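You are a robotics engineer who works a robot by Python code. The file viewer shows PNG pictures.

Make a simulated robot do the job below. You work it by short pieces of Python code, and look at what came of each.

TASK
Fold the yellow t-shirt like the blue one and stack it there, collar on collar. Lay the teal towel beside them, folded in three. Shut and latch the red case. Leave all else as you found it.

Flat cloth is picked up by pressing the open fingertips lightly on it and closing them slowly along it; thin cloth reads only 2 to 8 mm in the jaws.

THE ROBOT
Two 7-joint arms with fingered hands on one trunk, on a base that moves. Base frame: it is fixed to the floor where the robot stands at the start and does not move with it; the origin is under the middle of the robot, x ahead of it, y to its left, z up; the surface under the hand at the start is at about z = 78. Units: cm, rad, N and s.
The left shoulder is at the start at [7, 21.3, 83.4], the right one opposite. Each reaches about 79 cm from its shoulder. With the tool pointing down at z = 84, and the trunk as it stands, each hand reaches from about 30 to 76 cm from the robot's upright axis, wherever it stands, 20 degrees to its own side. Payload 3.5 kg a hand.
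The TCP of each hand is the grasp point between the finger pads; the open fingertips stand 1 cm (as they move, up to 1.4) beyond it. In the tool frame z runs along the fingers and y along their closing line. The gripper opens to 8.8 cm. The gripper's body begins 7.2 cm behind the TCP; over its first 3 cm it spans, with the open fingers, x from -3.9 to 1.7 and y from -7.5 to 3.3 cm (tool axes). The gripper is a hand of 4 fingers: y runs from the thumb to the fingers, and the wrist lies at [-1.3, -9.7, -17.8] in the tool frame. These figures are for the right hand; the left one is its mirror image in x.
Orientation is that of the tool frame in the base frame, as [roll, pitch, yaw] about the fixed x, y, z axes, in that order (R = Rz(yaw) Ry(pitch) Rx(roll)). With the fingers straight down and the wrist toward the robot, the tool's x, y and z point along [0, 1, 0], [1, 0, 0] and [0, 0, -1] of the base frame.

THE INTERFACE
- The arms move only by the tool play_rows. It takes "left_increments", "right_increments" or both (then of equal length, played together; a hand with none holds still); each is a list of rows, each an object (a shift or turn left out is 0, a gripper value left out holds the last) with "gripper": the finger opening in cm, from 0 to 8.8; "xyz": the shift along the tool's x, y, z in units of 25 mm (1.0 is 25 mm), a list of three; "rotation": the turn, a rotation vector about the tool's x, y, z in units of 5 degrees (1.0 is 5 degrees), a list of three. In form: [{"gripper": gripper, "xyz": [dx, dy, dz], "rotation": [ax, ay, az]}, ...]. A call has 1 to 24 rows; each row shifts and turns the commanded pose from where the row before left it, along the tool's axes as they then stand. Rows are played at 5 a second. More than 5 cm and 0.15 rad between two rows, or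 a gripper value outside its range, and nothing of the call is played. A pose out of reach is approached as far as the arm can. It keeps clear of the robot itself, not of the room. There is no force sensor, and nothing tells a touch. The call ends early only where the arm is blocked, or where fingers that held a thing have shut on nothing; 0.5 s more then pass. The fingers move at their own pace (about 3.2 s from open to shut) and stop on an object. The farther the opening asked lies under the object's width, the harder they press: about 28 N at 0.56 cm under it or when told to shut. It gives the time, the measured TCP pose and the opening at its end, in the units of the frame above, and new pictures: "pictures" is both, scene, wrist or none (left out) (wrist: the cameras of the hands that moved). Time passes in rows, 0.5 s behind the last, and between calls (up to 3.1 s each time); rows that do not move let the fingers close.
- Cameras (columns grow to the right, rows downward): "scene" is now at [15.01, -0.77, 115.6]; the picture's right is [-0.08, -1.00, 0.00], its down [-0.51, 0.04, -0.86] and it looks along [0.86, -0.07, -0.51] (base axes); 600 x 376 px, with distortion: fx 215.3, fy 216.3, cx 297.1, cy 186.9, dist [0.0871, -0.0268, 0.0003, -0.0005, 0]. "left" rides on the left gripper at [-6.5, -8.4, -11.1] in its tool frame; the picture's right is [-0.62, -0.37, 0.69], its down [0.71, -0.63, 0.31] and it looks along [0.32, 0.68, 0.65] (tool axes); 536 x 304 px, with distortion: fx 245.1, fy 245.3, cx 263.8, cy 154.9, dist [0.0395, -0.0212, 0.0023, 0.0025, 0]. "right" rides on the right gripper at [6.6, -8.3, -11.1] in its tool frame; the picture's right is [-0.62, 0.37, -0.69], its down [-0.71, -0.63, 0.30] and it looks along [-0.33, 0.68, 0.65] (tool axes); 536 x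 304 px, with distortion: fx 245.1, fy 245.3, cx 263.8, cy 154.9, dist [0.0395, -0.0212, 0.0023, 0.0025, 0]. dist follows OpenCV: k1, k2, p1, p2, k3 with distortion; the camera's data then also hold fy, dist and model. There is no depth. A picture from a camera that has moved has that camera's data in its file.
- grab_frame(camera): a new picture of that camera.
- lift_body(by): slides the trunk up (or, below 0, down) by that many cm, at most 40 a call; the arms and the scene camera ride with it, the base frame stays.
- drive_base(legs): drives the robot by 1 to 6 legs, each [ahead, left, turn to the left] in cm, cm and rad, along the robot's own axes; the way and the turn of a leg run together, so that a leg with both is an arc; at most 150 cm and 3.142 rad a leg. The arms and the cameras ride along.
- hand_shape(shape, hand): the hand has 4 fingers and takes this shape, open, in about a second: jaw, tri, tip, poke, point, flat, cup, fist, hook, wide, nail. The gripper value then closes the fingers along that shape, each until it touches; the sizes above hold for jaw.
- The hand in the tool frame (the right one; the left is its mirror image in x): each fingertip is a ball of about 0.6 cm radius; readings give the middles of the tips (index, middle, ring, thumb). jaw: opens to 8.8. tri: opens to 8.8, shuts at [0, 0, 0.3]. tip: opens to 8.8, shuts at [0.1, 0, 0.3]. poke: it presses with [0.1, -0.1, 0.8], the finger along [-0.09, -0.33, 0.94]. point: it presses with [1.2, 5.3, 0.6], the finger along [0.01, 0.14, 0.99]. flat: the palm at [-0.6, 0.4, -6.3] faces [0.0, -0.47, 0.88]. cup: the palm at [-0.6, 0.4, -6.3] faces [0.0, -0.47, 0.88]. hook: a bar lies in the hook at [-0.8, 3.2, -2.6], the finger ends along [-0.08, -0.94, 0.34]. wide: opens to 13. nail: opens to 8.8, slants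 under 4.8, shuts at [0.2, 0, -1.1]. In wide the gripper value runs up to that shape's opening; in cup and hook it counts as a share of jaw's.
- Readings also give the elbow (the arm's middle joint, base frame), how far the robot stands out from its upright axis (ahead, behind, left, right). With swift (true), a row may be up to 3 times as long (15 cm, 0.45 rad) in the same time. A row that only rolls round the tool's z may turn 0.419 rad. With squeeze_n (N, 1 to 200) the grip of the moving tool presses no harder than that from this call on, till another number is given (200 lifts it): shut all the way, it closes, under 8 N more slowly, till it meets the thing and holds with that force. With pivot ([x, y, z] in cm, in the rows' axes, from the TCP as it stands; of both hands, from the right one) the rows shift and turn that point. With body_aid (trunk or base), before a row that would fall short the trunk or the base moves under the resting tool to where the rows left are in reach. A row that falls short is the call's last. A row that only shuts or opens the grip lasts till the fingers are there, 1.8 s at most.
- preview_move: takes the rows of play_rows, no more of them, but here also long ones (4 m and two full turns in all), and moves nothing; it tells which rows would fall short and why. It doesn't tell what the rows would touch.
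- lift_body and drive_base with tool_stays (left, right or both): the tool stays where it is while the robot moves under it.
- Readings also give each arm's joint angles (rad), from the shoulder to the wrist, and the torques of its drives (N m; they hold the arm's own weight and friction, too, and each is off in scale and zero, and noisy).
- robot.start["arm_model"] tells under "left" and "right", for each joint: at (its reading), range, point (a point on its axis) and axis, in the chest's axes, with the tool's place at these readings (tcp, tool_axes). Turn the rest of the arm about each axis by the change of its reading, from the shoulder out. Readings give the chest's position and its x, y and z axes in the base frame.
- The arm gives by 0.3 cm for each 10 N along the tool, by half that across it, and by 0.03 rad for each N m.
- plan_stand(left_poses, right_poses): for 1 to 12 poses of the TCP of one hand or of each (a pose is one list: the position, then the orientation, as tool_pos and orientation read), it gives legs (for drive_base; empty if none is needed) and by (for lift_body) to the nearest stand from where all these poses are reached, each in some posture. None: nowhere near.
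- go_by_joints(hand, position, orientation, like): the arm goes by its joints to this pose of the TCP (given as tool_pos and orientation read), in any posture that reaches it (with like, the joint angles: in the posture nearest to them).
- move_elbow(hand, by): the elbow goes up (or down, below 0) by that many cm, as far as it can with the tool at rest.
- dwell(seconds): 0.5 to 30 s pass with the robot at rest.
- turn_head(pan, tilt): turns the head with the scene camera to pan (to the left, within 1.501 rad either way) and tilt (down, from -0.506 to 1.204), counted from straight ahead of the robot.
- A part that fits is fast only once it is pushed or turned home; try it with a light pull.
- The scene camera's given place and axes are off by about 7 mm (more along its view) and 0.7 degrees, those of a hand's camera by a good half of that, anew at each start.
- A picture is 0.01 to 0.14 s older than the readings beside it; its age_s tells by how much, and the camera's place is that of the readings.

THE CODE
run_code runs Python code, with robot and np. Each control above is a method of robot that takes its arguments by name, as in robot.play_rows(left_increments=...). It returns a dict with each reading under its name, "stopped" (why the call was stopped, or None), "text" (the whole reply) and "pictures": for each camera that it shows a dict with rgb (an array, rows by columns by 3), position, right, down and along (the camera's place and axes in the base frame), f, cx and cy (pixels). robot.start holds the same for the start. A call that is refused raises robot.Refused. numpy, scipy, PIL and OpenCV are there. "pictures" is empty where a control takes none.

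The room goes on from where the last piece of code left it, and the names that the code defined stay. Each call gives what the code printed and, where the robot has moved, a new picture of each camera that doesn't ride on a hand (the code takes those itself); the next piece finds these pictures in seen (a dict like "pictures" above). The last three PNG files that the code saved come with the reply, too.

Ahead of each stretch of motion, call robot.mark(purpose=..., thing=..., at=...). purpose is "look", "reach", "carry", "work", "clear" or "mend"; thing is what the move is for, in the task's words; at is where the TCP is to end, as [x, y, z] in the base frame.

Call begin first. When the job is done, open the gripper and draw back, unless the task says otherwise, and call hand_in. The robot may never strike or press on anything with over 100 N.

Request:
begin()

```text
The code runs in /workdir/runs/start0.
t: 0.0
left_tool_pos: [55.13, 10.4, 92.84]
left_orientation: [3.135, 0.001, 1.567]
left_grip_width: 8.76
left_shape: jaw
left_fingertips: [[-0.54, 4.92, 0.17], [0.91, 4.98, 0.28], [2.31, 5.01, -0.06], [0.05, -4.95, 0.13]]
left_joint angles: [2.662, 0.185, 0.922, 1.292, 1.134, -0.564, -0.48]
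left_joint torques: [11.02, 1.23, 2.14, -4.51, -0.4, 0.45, -0.06]
left_elbow: [22.1, 24.41, 108.71]
right_tool_pos: [47.31, -28.68, 90.36]
right_orientation: [-3.138, 0.004, 1.571]
right_grip_width: 8.76
right_shape: jaw
right_fingertips: [[0.48, 4.92, 0.26], [-0.84, 5.03, 0.22], [-2.25, 5.01, -0.11], [0.0, -5.1, 0.03]]
right_joint angles: [2.887, -0.332, -0.88, 1.77, -1.012, -0.534, 0.199]
right_joint torques: [9.62, -0.83, -1.62, -4.14, 0.15, 0.33, 0.05]
right_elbow: [16.01, -13.8, 110.69]
trunk travel left (down, up): [-39.8, 44.2]
robot x, y, heading: [0.07, 0.18, 0.002]
stands out: [62.0, 26.0, 32.0, 35.0]
chest position: [0.23, -0.01, 83.42]
chest axes: [[1.0, 0.0, -0.0027], [0.0, 1.0, 0.0002], [0.0027, -0.0002, 1.0]]
head pan, tilt: [-0.077, 0.531]
at 0 s; pictures: scene
```

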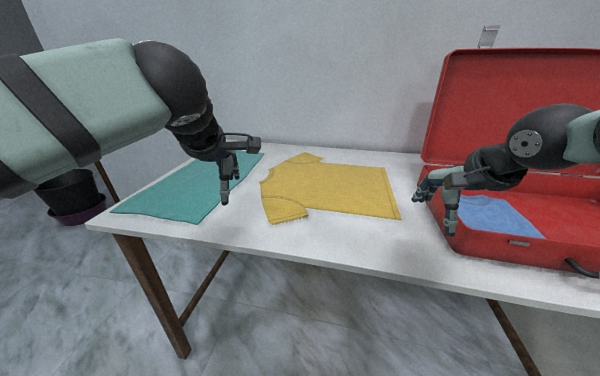

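```python
import json
from PIL import Image
s=robot.start
for k,v in s.items():
    if k not in('pictures','text'): print(k, v)
print(s['pictures'].keys())
for c in ['scene','left','right']:
    r=robot.grab_frame(camera=c)
    p=r['pictures'][c]
    print(c,{k:v for k,v in p.items() if k!='rgb'})
    Image.fromarray(p['rgb']).resize((p['rgb'].shape[1]*2,p['rgb'].shape[0]*2),Image.LANCZOS).save(c+'.png')
```

```text
stopped None
t 0.0
left_tool_pos [55.13, 10.4, 92.84]
left_orientation [3.135, 0.001, 1.567]
left_grip_width 8.76
left_shape jaw
left_fingertips [[-0.54, 4.92, 0.17], [0.91, 4.98, 0.28], [2.31, 5.01, -0.06], [0.05, -4.95, 0.13]]
left_joint angles [2.662, 0.185, 0.922, 1.292, 1.134, -0.564, -0.48]
left_joint torques [11.02, 1.23, 2.14, -4.51, -0.4, 0.45, -0.06]
left_elbow [22.1, 24.41, 108.71]
right_tool_pos [47.31, -28.68, 90.36]
right_orientation [-3.138, 0.004, 1.571]
right_grip_width 8.76
right_shape jaw
right_fingertips [[0.48, 4.92, 0.26], [-0.84, 5.03, 0.22], [-2.25, 5.01, -0.11], [0.0, -5.1, 0.03]]
right_joint angles [2.887, -0.332, -0.88, 1.77, -1.012, -0.534, 0.199]
right_joint torques [9.62, -0.83, -1.62, -4.14, 0.15, 0.33, 0.05]
right_elbow [16.01, -13.8, 110.69]
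trunk travel left (down, up) [-39.8, 44.2]
robot x, y, heading [0.07, 0.18, 0.002]
stands out [62.0, 26.0, 32.0, 35.0]
chest position [0.23, -0.01, 83.42]
chest axes [[1.0, 0.0, -0.0027], [0.0, 1.0, 0.0002], [0.0027, -0.0002, 1.0]]
head pan, tilt [-0.077, 0.531]
arm_model {'left': {'at': [2.6618, 0.18431, 0.92118, 1.29119, 1.13499, -0.56339, -0.48066], 'range': [[-1.15192, 2.96706], [-0.40143, 2.56563], [-2.56563, 2.56563], [0.03491, 2.51327], [-1.46608, 1.46608], [-2.00713, 2.00713], [-3.00197, 3.00197]], 'point': [[6.77, 14.55, 0.03], [6.77, 21.3, 0.03], [10.77, 22.93, 7.76], [21.85, 24.45, 25.37], [38.25, 10.03, 30.1], [44.71, 11.78, 27.36], [48.07, 11.76, 23.01]], 'axis': [[0.0, -1.0, 0.0002], [-0.8883, 0.0001, 0.4593], [-0.4515, -0.1833, -0.8732], [0.6565, 0.5945, -0.4643], [0.2672, 0.3922, 0.8802], [0.3623, -0.8873, 0.2854], [-0.6122, 0.0043, 0.7907]], 'slides': [False, False, False, False, False, False, False], 'tcp': [54.62, 10.44, 9.71], 'tool_axes': [[0.0036, 1.0, -0.0027], [0.9999, -0.0036, 0.0131], [0.0131, -0.0027, -0.9999]]}, 'right': {'at': [2.88765, -0.33091, -0.88017, 1.77029, -1.01299, -0.53407, 0.19914], 'range': [[-1.15192, 2.96706], [-0.40143, 2.56563], [-2.56563, 2.56563], [0.03491, 2.51327], [-1.46608, 1.46608], [-2.00713, 2.00713], [-3.00197, 3.00197]], 'point': [[6.77, -14.53, 0.04], [6.77, -21.28, 0.04], [8.86, -18.4, 8.15], [15.68, -13.79, 27.31], [30.46, -30.55, 27.76], [37.09, -29.83, 24.98], [40.41, -29.86, 20.6]], 'axis': [[0.0, -1.0, 0.0002], [0.9686, 0.0, -0.2487], [0.2352, 0.3251, 0.916], [0.6952, 0.6024, -0.3923], [-0.3652, -0.1742, -0.9145], [0.1573, -0.9798, 0.1238], [0.604, -0.0037, -0.797]], 'slides': [False, False, False, False, False, False, False], 'tcp': [46.83, -28.66, 7.22], 'tool_axes': [[0.0004, 1.0, -0.0044], [1.0, -0.0004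, 0.0027], [0.0027, -0.0044, -1.0]]}}
dict_keys(['scene', 'right', 'left'])
scene {'position': array([ 15.01,  -0.77, 115.6 ]), 'right': array([-0.0774, -0.997 ,  0.    ]), 'down': array([-0.5071,  0.0393, -0.861 ]), 'along': array([ 0.8584, -0.0667, -0.5087]), 'f': 215.3, 'cx': 297.1, 'cy': 186.9, 'fy': 216.3, 'dist': array([ 0.0871, -0.0268,  0.0003, -0.0005,  0.    ]), 'model': 'radial', 'age_s': 0.096}
left {'position': array([ 46.78,   3.97, 103.9 ]), 'right': array([-0.3664, -0.6211, -0.6928]), 'down': array([-0.6259,  0.7155, -0.3104]), 'along': array([ 0.6884,  0.3199, -0.6509]), 'f': 245.1, 'cx': 263.8, 'cy': 154.9, 'fy': 245.3, 'dist': array([ 0.0395, -0.0212,  0.0023,  0.0025,  0.    ]), 'model': 'radial', 'age_s': 0.088}
right {'position': array([ 38.93, -22.11, 101.43]), 'right': array([ 0.3715, -0.6167,  0.6941]), 'down': array([-0.6316, -0.7157, -0.2978]), 'along': array([ 0.6804, -0.3278, -0.6554]), 'f': 245.1, 'cx': 263.8, 'cy': 154.9, 'fy': 245.3, 'dist': array([ 0.0395, -0.0212,  0.0023,  0.0025,  0.    ]), 'model': 'radial', 'age_s': 0.091}
at 0 s; pictures: scene.png, left.png, right.png
```

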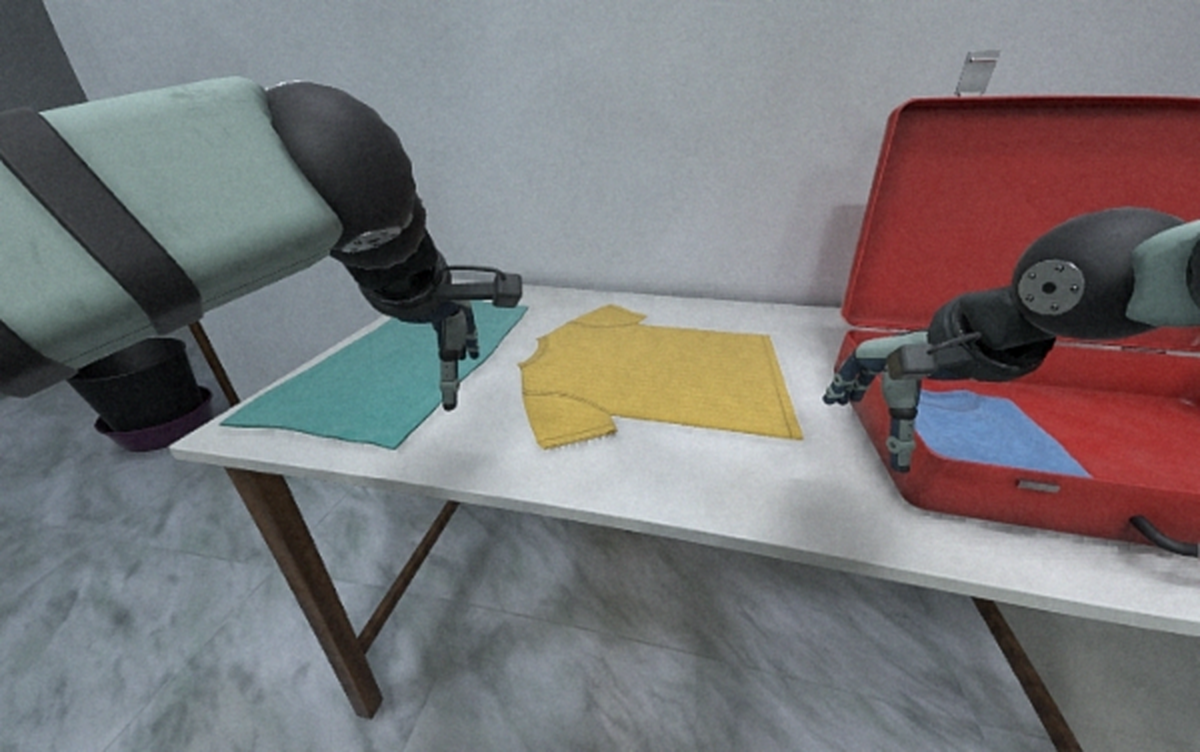

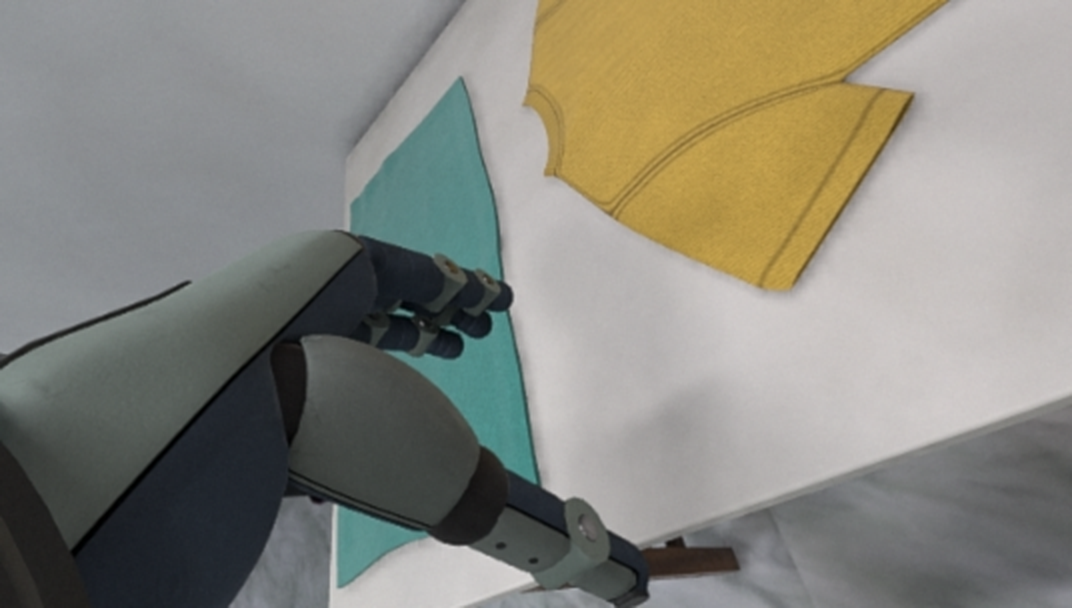

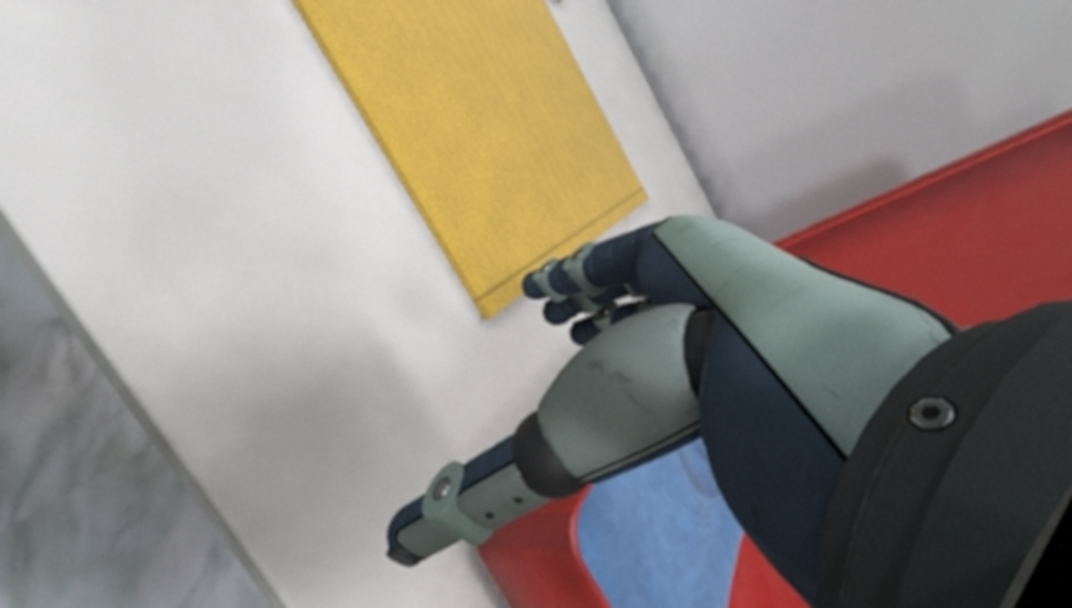

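```python
import cv2
from scipy.spatial.transform import Rotation as Rot
from PIL import Image, ImageDraw
def Kd(p):
    return np.array([[p['f'],0,p['cx']],[0,p.get('fy',p['f']),p['cy']],[0,0,1.]]), np.array(p.get('dist',np.zeros(5)),float)
def camR(p):
    M=np.stack([p['right'],p['down'],p['along']],1).astype(float)
    U,_,Vt=np.linalg.svd(M); return U@Vt
def ray(p,u,v):
    K,d=Kd(p)
    x=cv2.undistortPointsIter(np.array([[[u,v]]],float),K,d,None,None,(3,100,1e-9))[0,0]
    r=camR(p)@np.array([x[0],x[1],1.]); return r/np.linalg.norm(r)
def onz(p,u,v,z=78.):
    r=ray(p,u,v); o=np.array(p['position'],float); return o+r*(z-o[2])/r[2]
def proj(p,P):
    P=np.atleast_2d(np.array(P,float)); K,d=Kd(p)
    Q=(P-p['position'])@camR(p)
    x=Q[:,0]/Q[:,2];y=Q[:,1]/Q[:,2];r2=x*x+y*y
    rad=1+d[0]*r2+d[1]*r2**2+d[4]*r2**3
    xd=x*rad+2*d[2]*x*y+d[3]*(r2+2*x*x); yd=y*rad+d[2]*(r2+2*y*y)+2*d[3]*x*y
    uv=np.stack([K[0,0]*xd+K[0,2],K[1,1]*yd+K[1,2]],1)
    uv[(Q[:,2]<=0)|(r2>3.6)]=-1e4
    return uv
def tri(obs):
    A=np.zeros((3,3));b=np.zeros(3)
    for p,u,v in obs:
        r=ray(p,u,v);M=np.eye(3)-np.outer(r,r);A+=M;b+=M@p['position']
    X=np.linalg.solve(A,b)
    return X,[np.round(proj(p,X)[0]-[u,v],1) for p,u,v in obs]
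def ortho(p,z=78.,xr=(35,110),yr=(-50,60),s=10,name='o.png',grid=5,pts=()):
    # picture: up = +x, left = +y
    H=int((xr[1]-xr[0])*s);W=int((yr[1]-yr[0])*s)
    X,Y=np.meshgrid(xr[1]-(np.arange(H)+.5)/s,yr[1]-(np.arange(W)+.5)/s,indexing='ij')
    uv=proj(p,np.stack([X.ravel(),Y.ravel(),np.full(X.size,z)],1)).astype(np.float32)
    im=cv2.remap(p['rgb'],uv[:,0].reshape(H,W),uv[:,1].reshape(H,W),cv2.INTER_CUBIC)
    I=Image.fromarray(im);D=ImageDraw.Draw(I,'RGBA')
    if grid:
        for x in range(int(np.ceil(xr[0]/grid))*grid,int(xr[1])+1,grid):
            D.line([(0,(xr[1]-x)*s),(W,(xr[1]-x)*s)],fill=(0,0,0,70 if x%10==0 else 30));D.text((2,(xr[1]-x)*s),str(x),fill=(255,0,255))
        for y in range(int(np.ceil(yr[0]/grid))*grid,int(yr[1])+1,grid):
            D.line([((yr[1]-y)*s,0),((yr[1]-y)*s,H)],fill=(0,0,0,70 if y%10==0 else 30));D.text(((yr[1]-y)*s+2,2),str(y),fill=(255,0,255))
    for q in pts:
        a,b=(yr[1]-q[1])*s,(xr[1]-q[0])*s; D.ellipse([a-3,b-3,a+3,b+3],outline=(255,0,0))
    if name: I.save(name)
    return I
def crop(p,box,s=4,name='c.png',grid=20,pts=()):
    I=Image.fromarray(p['rgb']).crop(box); I=I.resize((I.width*s,I.height*s),Image.BICUBIC);D=ImageDraw.Draw(I,'RGBA')
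    if grid:
        for u in range(-(-box[0]//grid)*grid,box[2],grid):
            a=(u-box[0]+.5)*s;D.line([(a,0),(a,8)],fill=(255,255,0));D.text((a+2,8),str(u),fill=(255,255,0))
        for v in range(-(-box[1]//grid)*grid,box[3],grid):
            a=(v-box[1]+.5)*s;D.line([(0,a),(8,a)],fill=(255,255,0));D.text((10,a-4),str(v),fill=(255,255,0))
    for q in pts:
        uv=proj(p,q)[0];a,b=(uv[0]-box[0]+.5)*s,(uv[1]-box[1]+.5)*s;D.ellipse([a-3,b-3,a+3,b+3],outline=(0,255,0))
    I.save(name);return I
def up(p,name,s=2):
    Image.fromarray(p['rgb']).resize((p['rgb'].shape[1]*s,p['rgb'].shape[0]*s),Image.BICUBIC).save(name)
def grab(c): return robot.grab_frame(camera=c)['pictures'][c]
S0=grab('scene');L0=grab('left');R0=grab('right')
ortho(S0,xr=(30,110),yr=(-70,70),s=9,name='o0.png')
robot.mark(purpose='look',thing='red case with the blue t-shirt',at=[47.3,-28.7,90.4])
r=robot.turn_head(pan=-0.75,tilt=0.5)
S1=r['pictures']['scene'];up(S1,'s1.png')
print(r['text'])
```

```text
t: 1.4
left_tool_pos: [55.14, 10.38, 92.88]
left_orientation: [3.135, 0.001, 1.567]
left_grip_width: 8.76
left_shape: jaw
left_fingertips: [[-0.54, 4.92, 0.17], [0.91, 4.98, 0.28], [2.31, 5.01, -0.06], [0.05, -4.95, 0.13]]
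left_joint angles: [2.662, 0.182, 0.92, 1.288, 1.136, -0.567, -0.482]
left_joint torques: [11.04, 1.32, 2.21, -4.33, -0.42, 0.45, -0.07]
left_elbow: [22.1, 24.41, 108.71]
right_tool_pos: [47.31, -28.69, 90.39]
right_orientation: [-3.138, 0.004, 1.571]
right_grip_width: 8.76
right_shape: jaw
right_fingertips: [[0.48, 4.92, 0.26], [-0.84, 5.03, 0.22], [-2.25, 5.01, -0.11], [0.0, -5.1, 0.03]]
right_joint angles: [2.887, -0.33, -0.88, 1.768, -1.014, -0.536, 0.201]
right_joint torques: [9.72, -0.93, -1.67, -4.0, 0.15, 0.32, 0.04]
right_elbow: [16.01, -13.8, 110.69]
trunk travel left (down, up): [-39.8, 44.2]
robot x, y, heading: [0.07, 0.18, 0.002]
stands out: [62.0, 26.0, 32.0, 35.0]
chest position: [0.23, -0.02, 83.42]
chest axes: [[1.0, 0.0, -0.0027], [0.0, 1.0, 0.0002], [0.0027, -0.0002, 1.0]]
head pan, tilt: [-0.749, 0.497]
at 1 s; pictures: scene, o0.png, s1.png
```

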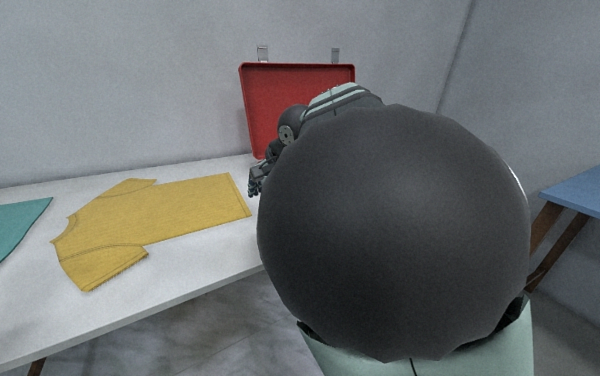

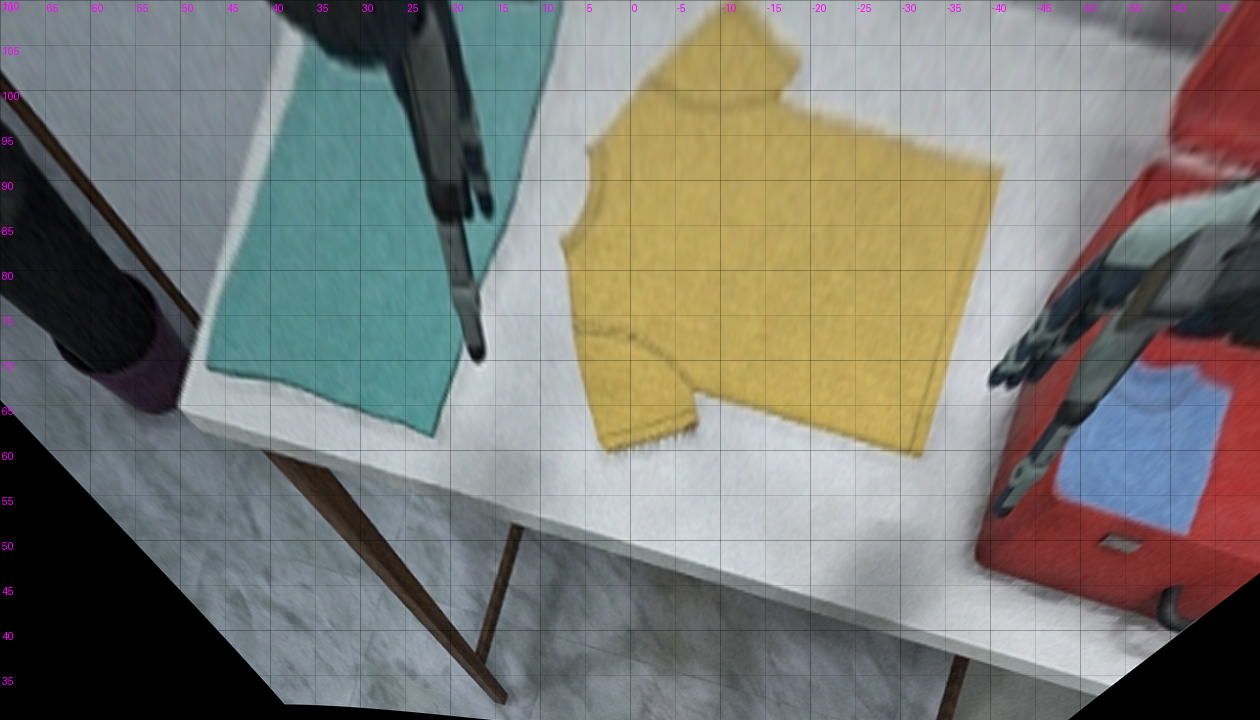

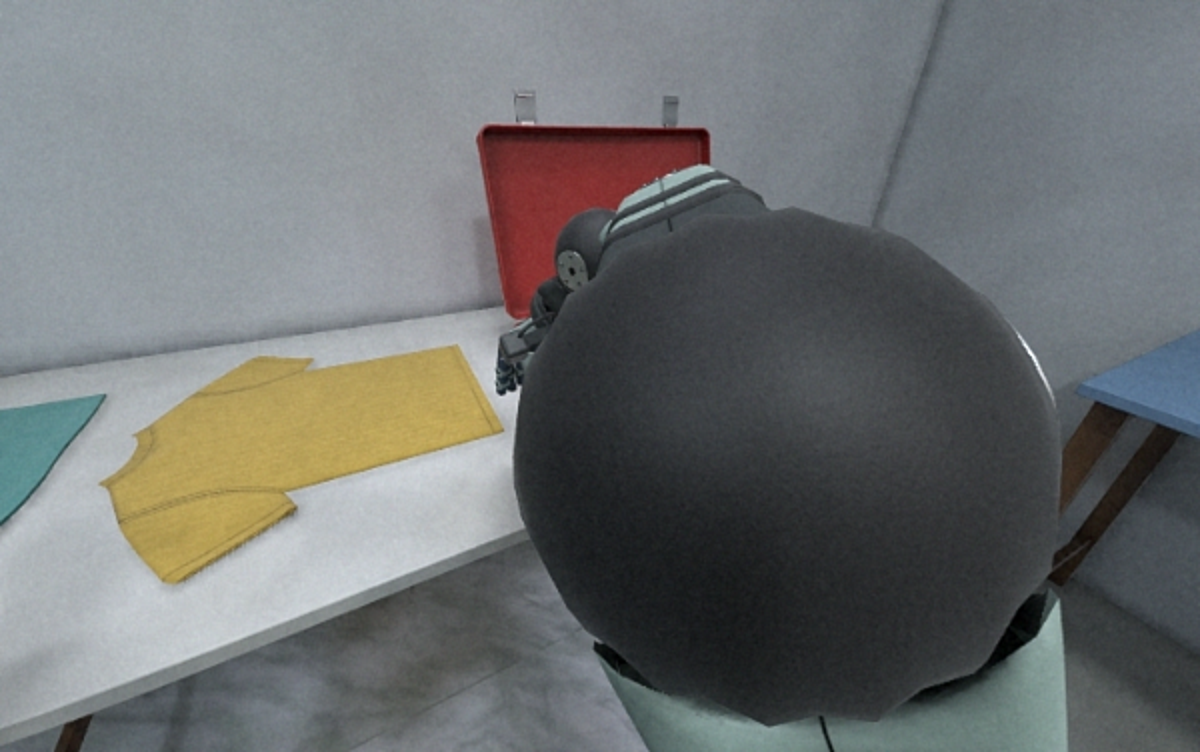

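```python
crop(S0,(240,130,440,240),6,'a.png',10)
crop(S0,(400,130,600,300),6,'b.png',10)
crop(S0,(70,130,290,250),6,'c.png',10)
```

```text
at 1 s; pictures: a.png, b.png, c.png
```

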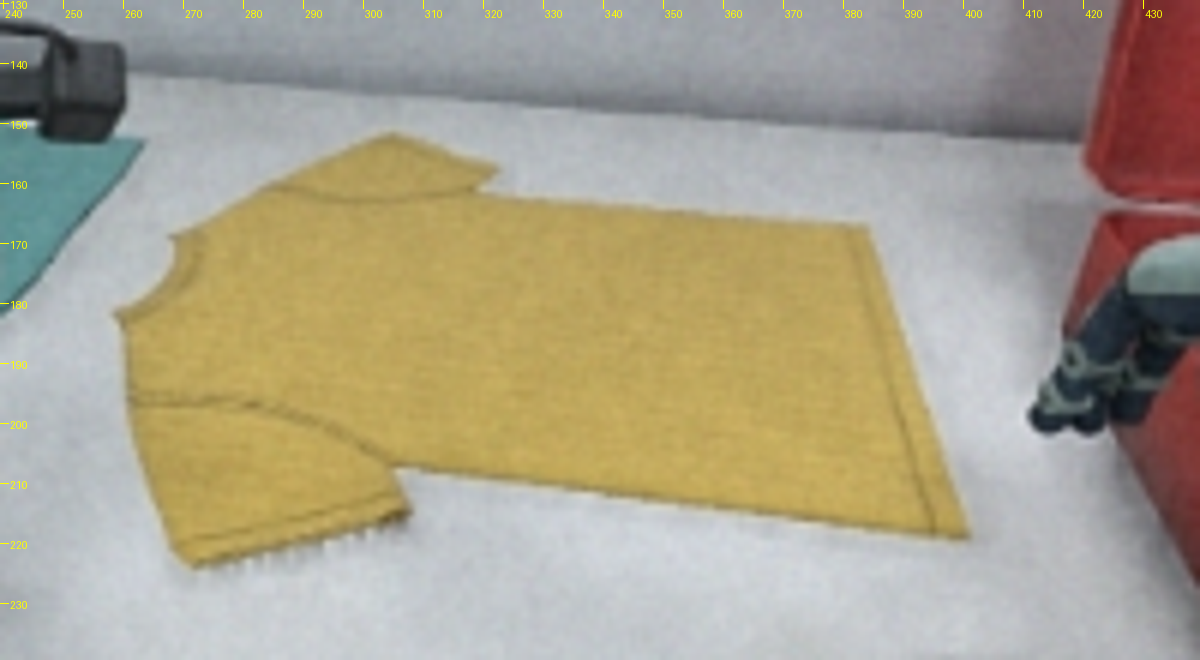

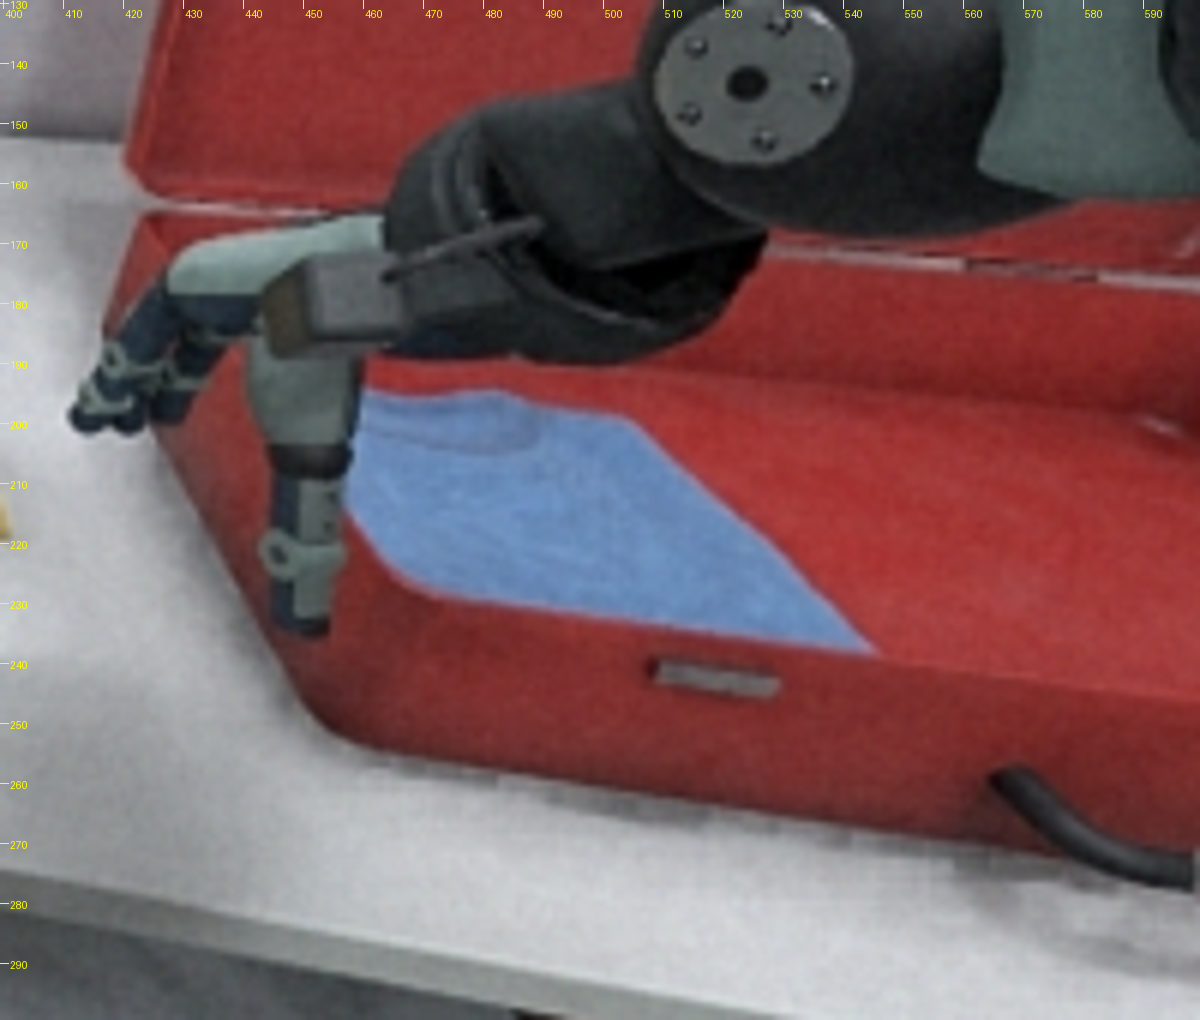

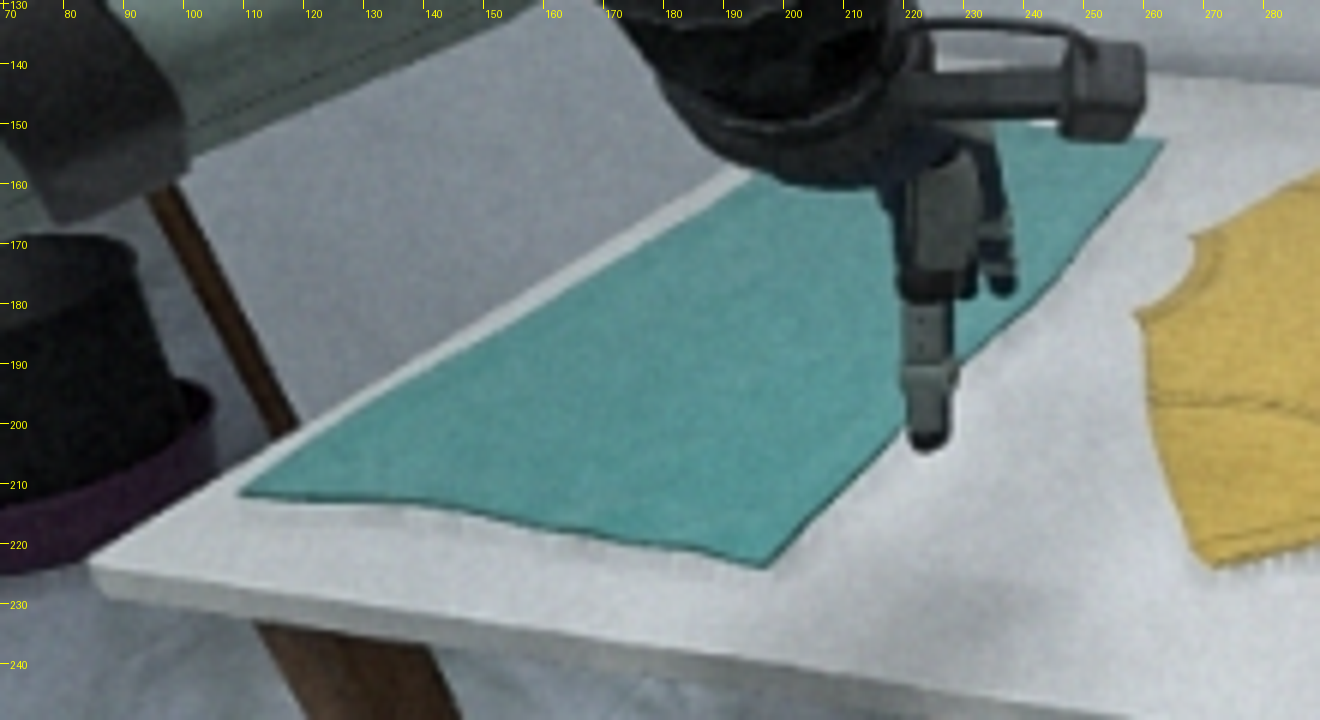

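```python
pairs={'sleeve tipR':[(S0,308,214.5),(L0,456.5,46.5)],'armpit':[(S0,305,207),(L0,421.5,40)],'collar near':[(S0,258.7,181.7),(L0,272.5,87.5)],
'collar far':[(S0,267.8,168.7),(L0,261.5,52)],'towel far R':[(S0,263.5,153),(L0,230,37.5)],'towel near L':[(S0,109,211.5),(L0,169,294)],
'hem near':[(S0,401,219),(R0,242.5,159.5)],'hem far':[(S0,384,167),(R0,324,99.5)]}
for k,o in pairs.items():
    X,e=tri(o);print(k,X.round(1),e,onz(*o[0]).round(1),onz(*o[1]).round(1))
ortho(L0,xr=(40,125),yr=(-40,60),s=9,name='a.png')
ortho(R0,xr=(35,120),yr=(-70,10),s=9,name='b.png')
ortho(S1,xr=(35,125),yr=(-60,50),s=9,name='c.png')
```

```text
sleeve tipR [63.8 -7.8 77.4] [array([ 0.2, -0.2]), array([-0.3,  1. ])] [63.  -7.6 78. ] [63.5 -7.6 78. ]
armpit [67.8 -7.3 77.2] [array([ 0.2, -0.2]), array([-0.1,  0.7])] [66.7 -7.1 78. ] [67.2 -7.1 78. ]
collar near [87.6  8.6 75.5] [array([-0.8,  0.1]), array([ 0.9, -1.4])] [83.1  7.7 78. ] [84.   8.4 78. ]
collar far [104.1   5.6  73. ] [array([ 0., -0.]), array([0. , 0.1])] [93.5  4.9 78. ] [94.8  5.3 78. ]
towel far R [128.3   9.   71.4] [array([-0.1, -0.8]), array([1.1, 0.9])] [110.4   7.5  78. ] [112.7   8.1  78. ]
towel near L [67.8 45.9 79.2] [array([-0.4, -0.5]), array([1., 0.])] [69.2 47.2 78. ] [69.  48.3 78. ]
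hem near [ 57.6 -30.8  79.8] [array([-0.9, -1. ]), array([-0.7,  2.5])] [ 59.4 -32.4  78. ] [ 59.6 -31.5  78. ]
hem far [ 84.5 -37.9  81. ] [array([-0.2,  1. ]), array([ 1.8, -0.9])] [ 91.3 -41.6  78. ] [ 90.  -39.9  78. ]
at 1 s; pictures: a.png, b.png, c.png
```

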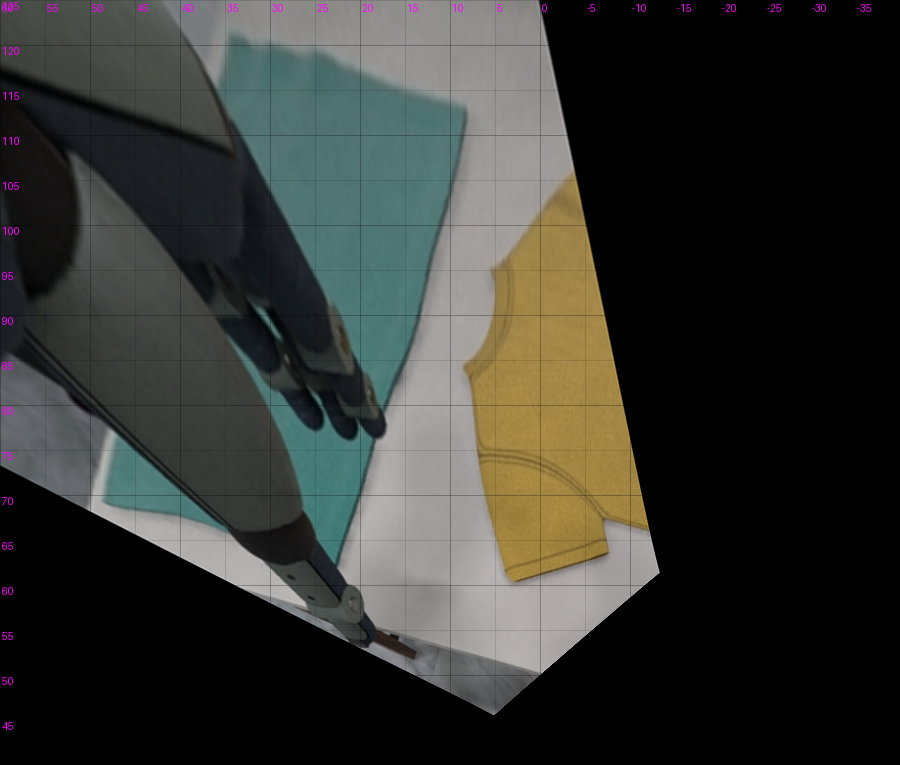

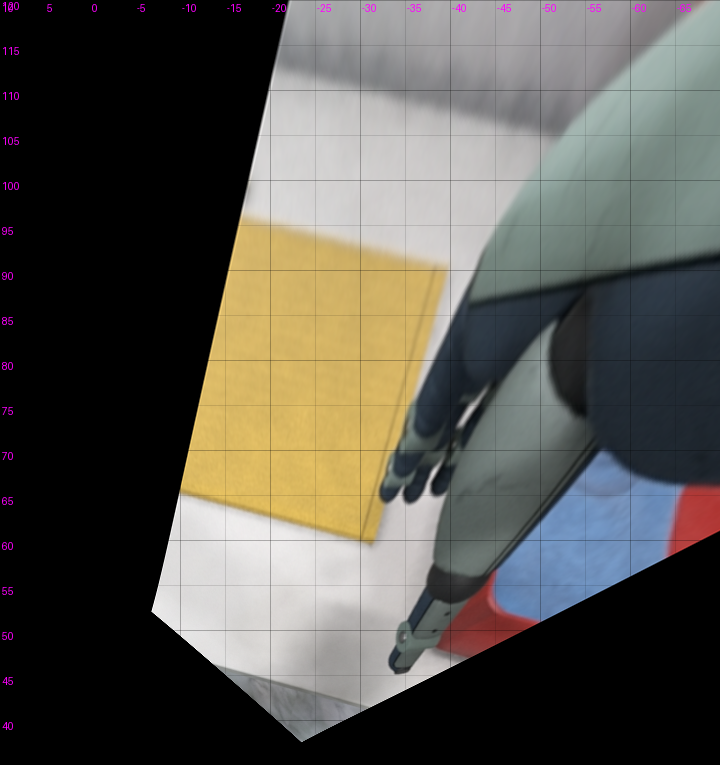

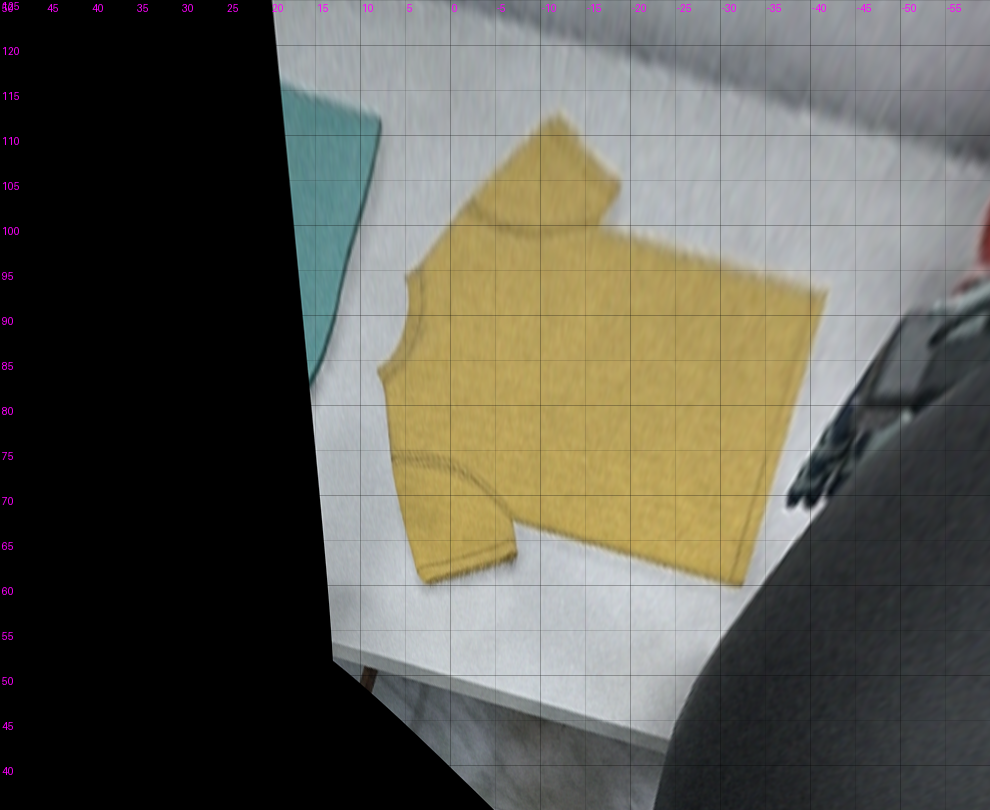

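```python
robot.mark(purpose='look',thing='room under the table',at=[47.3,-28.7,90.4])
r=robot.turn_head(pan=0.0,tilt=1.15)
S2=r['pictures']['scene'];up(S2,'s1.png')
print({k:v for k,v in S2.items() if k!='rgb'})
def P6(p,yaw=0,): return list(p)+[np.pi,0,np.pi/2+yaw]
try:
    print(robot.plan_stand(left_poses=[P6([109,-10,78.5],-0.28),P6([62,-2,78.5],-0.28)],right_poses=[P6([90,-39,78.5],-0.28),P6([61,-30,78.5],-0.28)])['text'])
except Exception as e: print(e)
```

```text
{'position': array([ 1.1590e+01, -1.0000e-02,  1.1048e+02]), 'right': array([ 1.e-03, -1.e+00, -2.e-04]), 'down': array([-9.139e-01, -9.000e-04, -4.060e-01]), 'along': array([ 4.060e-01,  6.000e-04, -9.139e-01]), 'f': 215.3, 'cx': 297.1, 'cy': 186.9, 'fy': 216.3, 'dist': array([ 0.0871, -0.0268,  0.0003, -0.0005,  0.    ]), 'model': 'radial', 'age_s': 0.104}
legs: [[45.0, -15.0, 0.0], [0.0, 0.0, -0.524]]
by: 40.0
at 3 s; pictures: scene, s1.png
```

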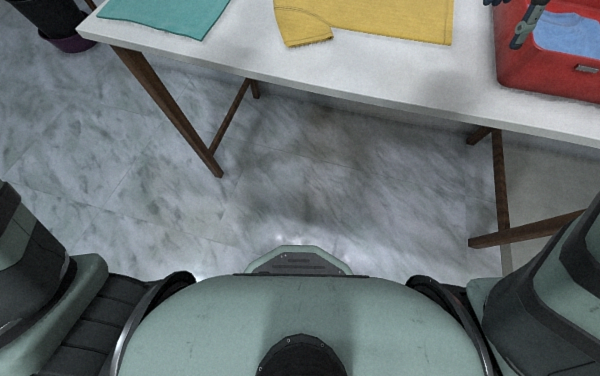

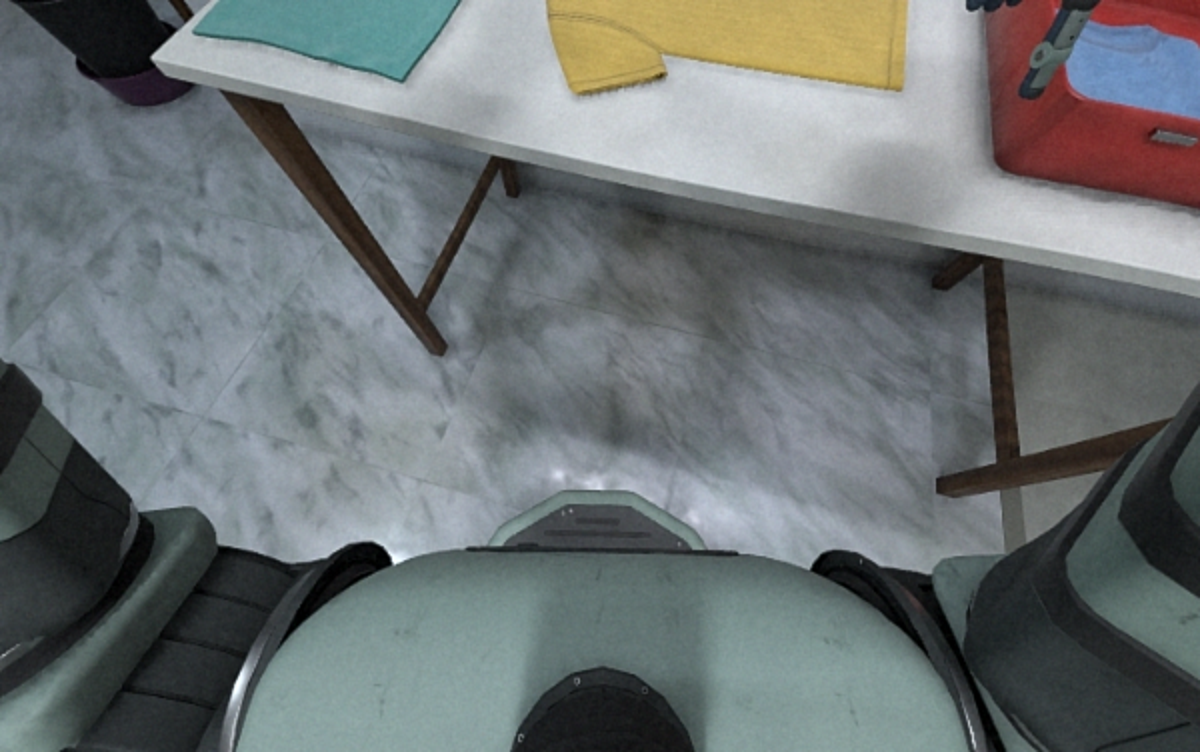

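```python
from scipy.optimize import least_squares
AM=robot.start['arm_model']
def rotm(a,t):
    a=np.array(a,float);a/=np.linalg.norm(a);K=np.array([[0,-a[2],a[1]],[a[2],0,-a[0]],[-a[1],a[0],0]])
    return np.eye(3)+np.sin(t)*K+(1-np.cos(t))*K@K
def fk(h,q,pts=False):
    m=AM[h];R=np.eye(3);t=np.zeros(3);P=[]
    for i in range(7):
        p=np.array(m['point'][i]);P.append(R@p+t)
        Ri=rotm(m['axis'][i],q[i]-m['at'][i]);t=R@(p-Ri@p)+t;R=R@Ri
    pos=R@np.array(m['tcp'])+t;Rt=R@np.array(m['tool_axes']).T
    return (pos,Rt,P) if pts else (pos,Rt)
def ik(h,pos,Rt,q0=None,n=1,seed=0):
    m=AM[h];lo,hi=np.array(m['range']).T;lo=lo+.03;hi=hi-.03
    rng=np.random.default_rng(seed);best=None
    for k in range(n):
        qs=np.clip(np.array(q0 if q0 is not None else m['at'],float),lo+1e-3,hi-1e-3) if k==0 else rng.uniform(lo,hi)
        def f(q):
            p,R=fk(h,q);return np.r_[p-pos,30*Rot.from_matrix(R.T@Rt).as_rotvec(),0.02*(q-qs)]
        s=least_squares(f,qs,bounds=(lo,hi),max_nfev=60,xtol=1e-5,ftol=1e-5);e=np.linalg.norm(s.fun[:6])
        if best is None or e<best[1]-1e-3: best=(s.x,e)
        if e<0.05: break
    return best
def Rdown(yaw=0,pitch=0,roll=0):
    # yaw: heading of tool y (0=+x). pitch>0 tips the fingers forward (along tool y); roll about tool y
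    R0=np.array([[0,1,0],[1,0,0],[0,0,-1.]]).T
    return Rot.from_euler('z',yaw).as_matrix()@R0@Rot.from_euler('x',-pitch).as_matrix()@Rot.from_euler('y',roll).as_matrix()
print(Rdown(0,0.3).round(2))
for dz in [0,10,20,30,40]:
    out=[]
    for y in [21,10,0]:
      for yaw in [0,-0.5]:
        q=None;mx=None
        for x in np.arange(55,90,1.):
            q,e=ik('left',np.array([x,y,78.5-83.4-dz]),Rdown(yaw),q)
            if e<0.15: mx=x
            elif mx and x>mx+2: break
        out.append((y,yaw,mx))
    print(dz,out)
for u,v in [(300,245),(300,274),(222,177),(256,98),(469,243),(467,143),(78,31),(600,141)]: print(u,v,onz(S2,u,v,0).round(1),onz(S2,u,v,25).round(1),onz(S2,u,v,78).round(1),onz(S2,u,v,90).round(1))
```

```text
[[ 0.    0.96  0.3 ]
 [ 1.    0.    0.  ]
 [ 0.    0.3  -0.96]]
0 [(21, 0, np.float64(74.0)), (21, -0.5, np.float64(72.0)), (10, 0, np.float64(73.0)), (10, -0.5, np.float64(72.0)), (0, 0, np.float64(70.0)), (0, -0.5, np.float64(70.0))]
10 [(21, 0, np.float64(75.0)), (21, -0.5, np.float64(73.0)), (10, 0, np.float64(74.0)), (10, -0.5, np.float64(73.0)), (0, 0, np.float64(72.0)), (0, -0.5, np.float64(71.0))]
20 [(21, 0, np.float64(75.0)), (21, -0.5, np.float64(73.0)), (10, 0, np.float64(74.0)), (10, -0.5, np.float64(73.0)), (0, 0, np.float64(70.0)), (0, -0.5, np.float64(71.0))]
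30 [(21, 0, np.float64(73.0)), (21, -0.5, np.float64(71.0)), (10, 0, np.float64(72.0)), (10, -0.5, np.float64(71.0)), (0, 0, np.float64(68.0)), (0, -0.5, np.float64(69.0))]
40 [(21, 0, np.float64(69.0)), (21, -0.5, np.float64(67.0)), (10, 0, np.float64(68.0)), (10, -0.5, np.float64(67.0)), (0, 0, np.float64(64.0)), (0, -0.5, np.float64(65.0))]
300 245 [29.1 -1.4  0. ] [25.1 -1.1 25. ] [16.7 -0.4 78. ] [14.8 -0.3 90. ]
300 274 [16.  -1.4  0. ] [15.  -1.1 25. ] [12.9 -0.4 78. ] [12.4 -0.3 90. ]
222 177 [66.8 42.7  0. ] [54.3 33.  25. ] [27.8 12.5 78. ] [21.8  7.9 90. ]
256 98 [125.9  27.8   0. ] [100.   21.5  25. ] [45.2  8.2 78. ] [32.8  5.1 90. ]
469 243 [ 31.2 -83.2   0. ] [ 26.8 -64.4  25. ] [ 17.4 -24.5  78. ] [ 15.2 -15.4  90. ]
467 143 [  89.  -100.1    0. ] [ 71.5 -77.5  25. ] [ 34.3 -29.4  78. ] [ 25.9 -18.6  90. ]
78 31 [187.9 164.4   0. ] [148.  127.2  25. ] [63.4 48.3 78. ] [44.3 30.5 90. ]
600 141 [  89.7 -174.5    0. ] [  72.  -135.1   25. ] [ 34.6 -51.3  78. ] [ 26.1 -32.4  90. ]
at 3 s; pictures: none, as the robot has not moved
```

```python
robot.mark(purpose='look',thing='blue t-shirt in the red case',at=[47.3,-28.7,90.4])
r=robot.lift_body(by=25,tool_stays='both');print(r['text'])
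r=robot.turn_head(pan=-0.5,tilt=0.75)
S3=r['pictures']['scene'];up(S3,'s1.png')
ortho(S3,z=79.5,xr=(25,100),yr=(-105,-25),s=12,name='a.png')
```

```text
t: 3.8
left_tool_pos: [55.13, 10.37, 92.77]
left_orientation: [3.135, 0.001, 1.567]
left_grip_width: 8.76
left_shape: jaw
left_fingertips: [[-0.54, 4.92, 0.17], [0.91, 4.98, 0.28], [2.31, 5.01, -0.06], [0.05, -4.95, 0.13]]
left_joint angles: [2.651, 0.202, 0.93, 1.335, 1.122, -0.532, -0.454]
left_joint torques: [11.15, 1.06, 2.3, -4.71, -0.36, 0.38, -0.11]
left_elbow: [22.3, 24.91, 109.59]
right_tool_pos: [47.31, -28.72, 90.3]
right_orientation: [-3.138, 0.004, 1.571]
right_grip_width: 8.76
right_shape: jaw
right_fingertips: [[0.48, 4.92, 0.26], [-0.84, 5.03, 0.22], [-2.25, 5.01, -0.11], [0.0, -5.1, 0.03]]
right_joint angles: [2.875, -0.34, -0.883, 1.805, -1.004, -0.504, 0.176]
right_joint torques: [9.96, -1.05, -1.71, -4.23, 0.11, 0.26, 0.09]
right_elbow: [16.3, -13.5, 111.51]
right hand out of reach, approached as far as the arm can: row 1
trunk travel left (down, up): [-40.7, 43.3]
robot x, y, heading: [0.07, 0.18, 0.002]
stands out: [62.0, 26.0, 33.0, 35.0]
chest position: [0.24, -0.02, 84.42]
chest axes: [[1.0, 0.0, -0.0027], [0.0, 1.0, 0.0001], [0.0027, -0.0001, 1.0]]
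head pan, tilt: [0.002, 1.15]
at 5 s; pictures: scene, s1.png, a.png
```

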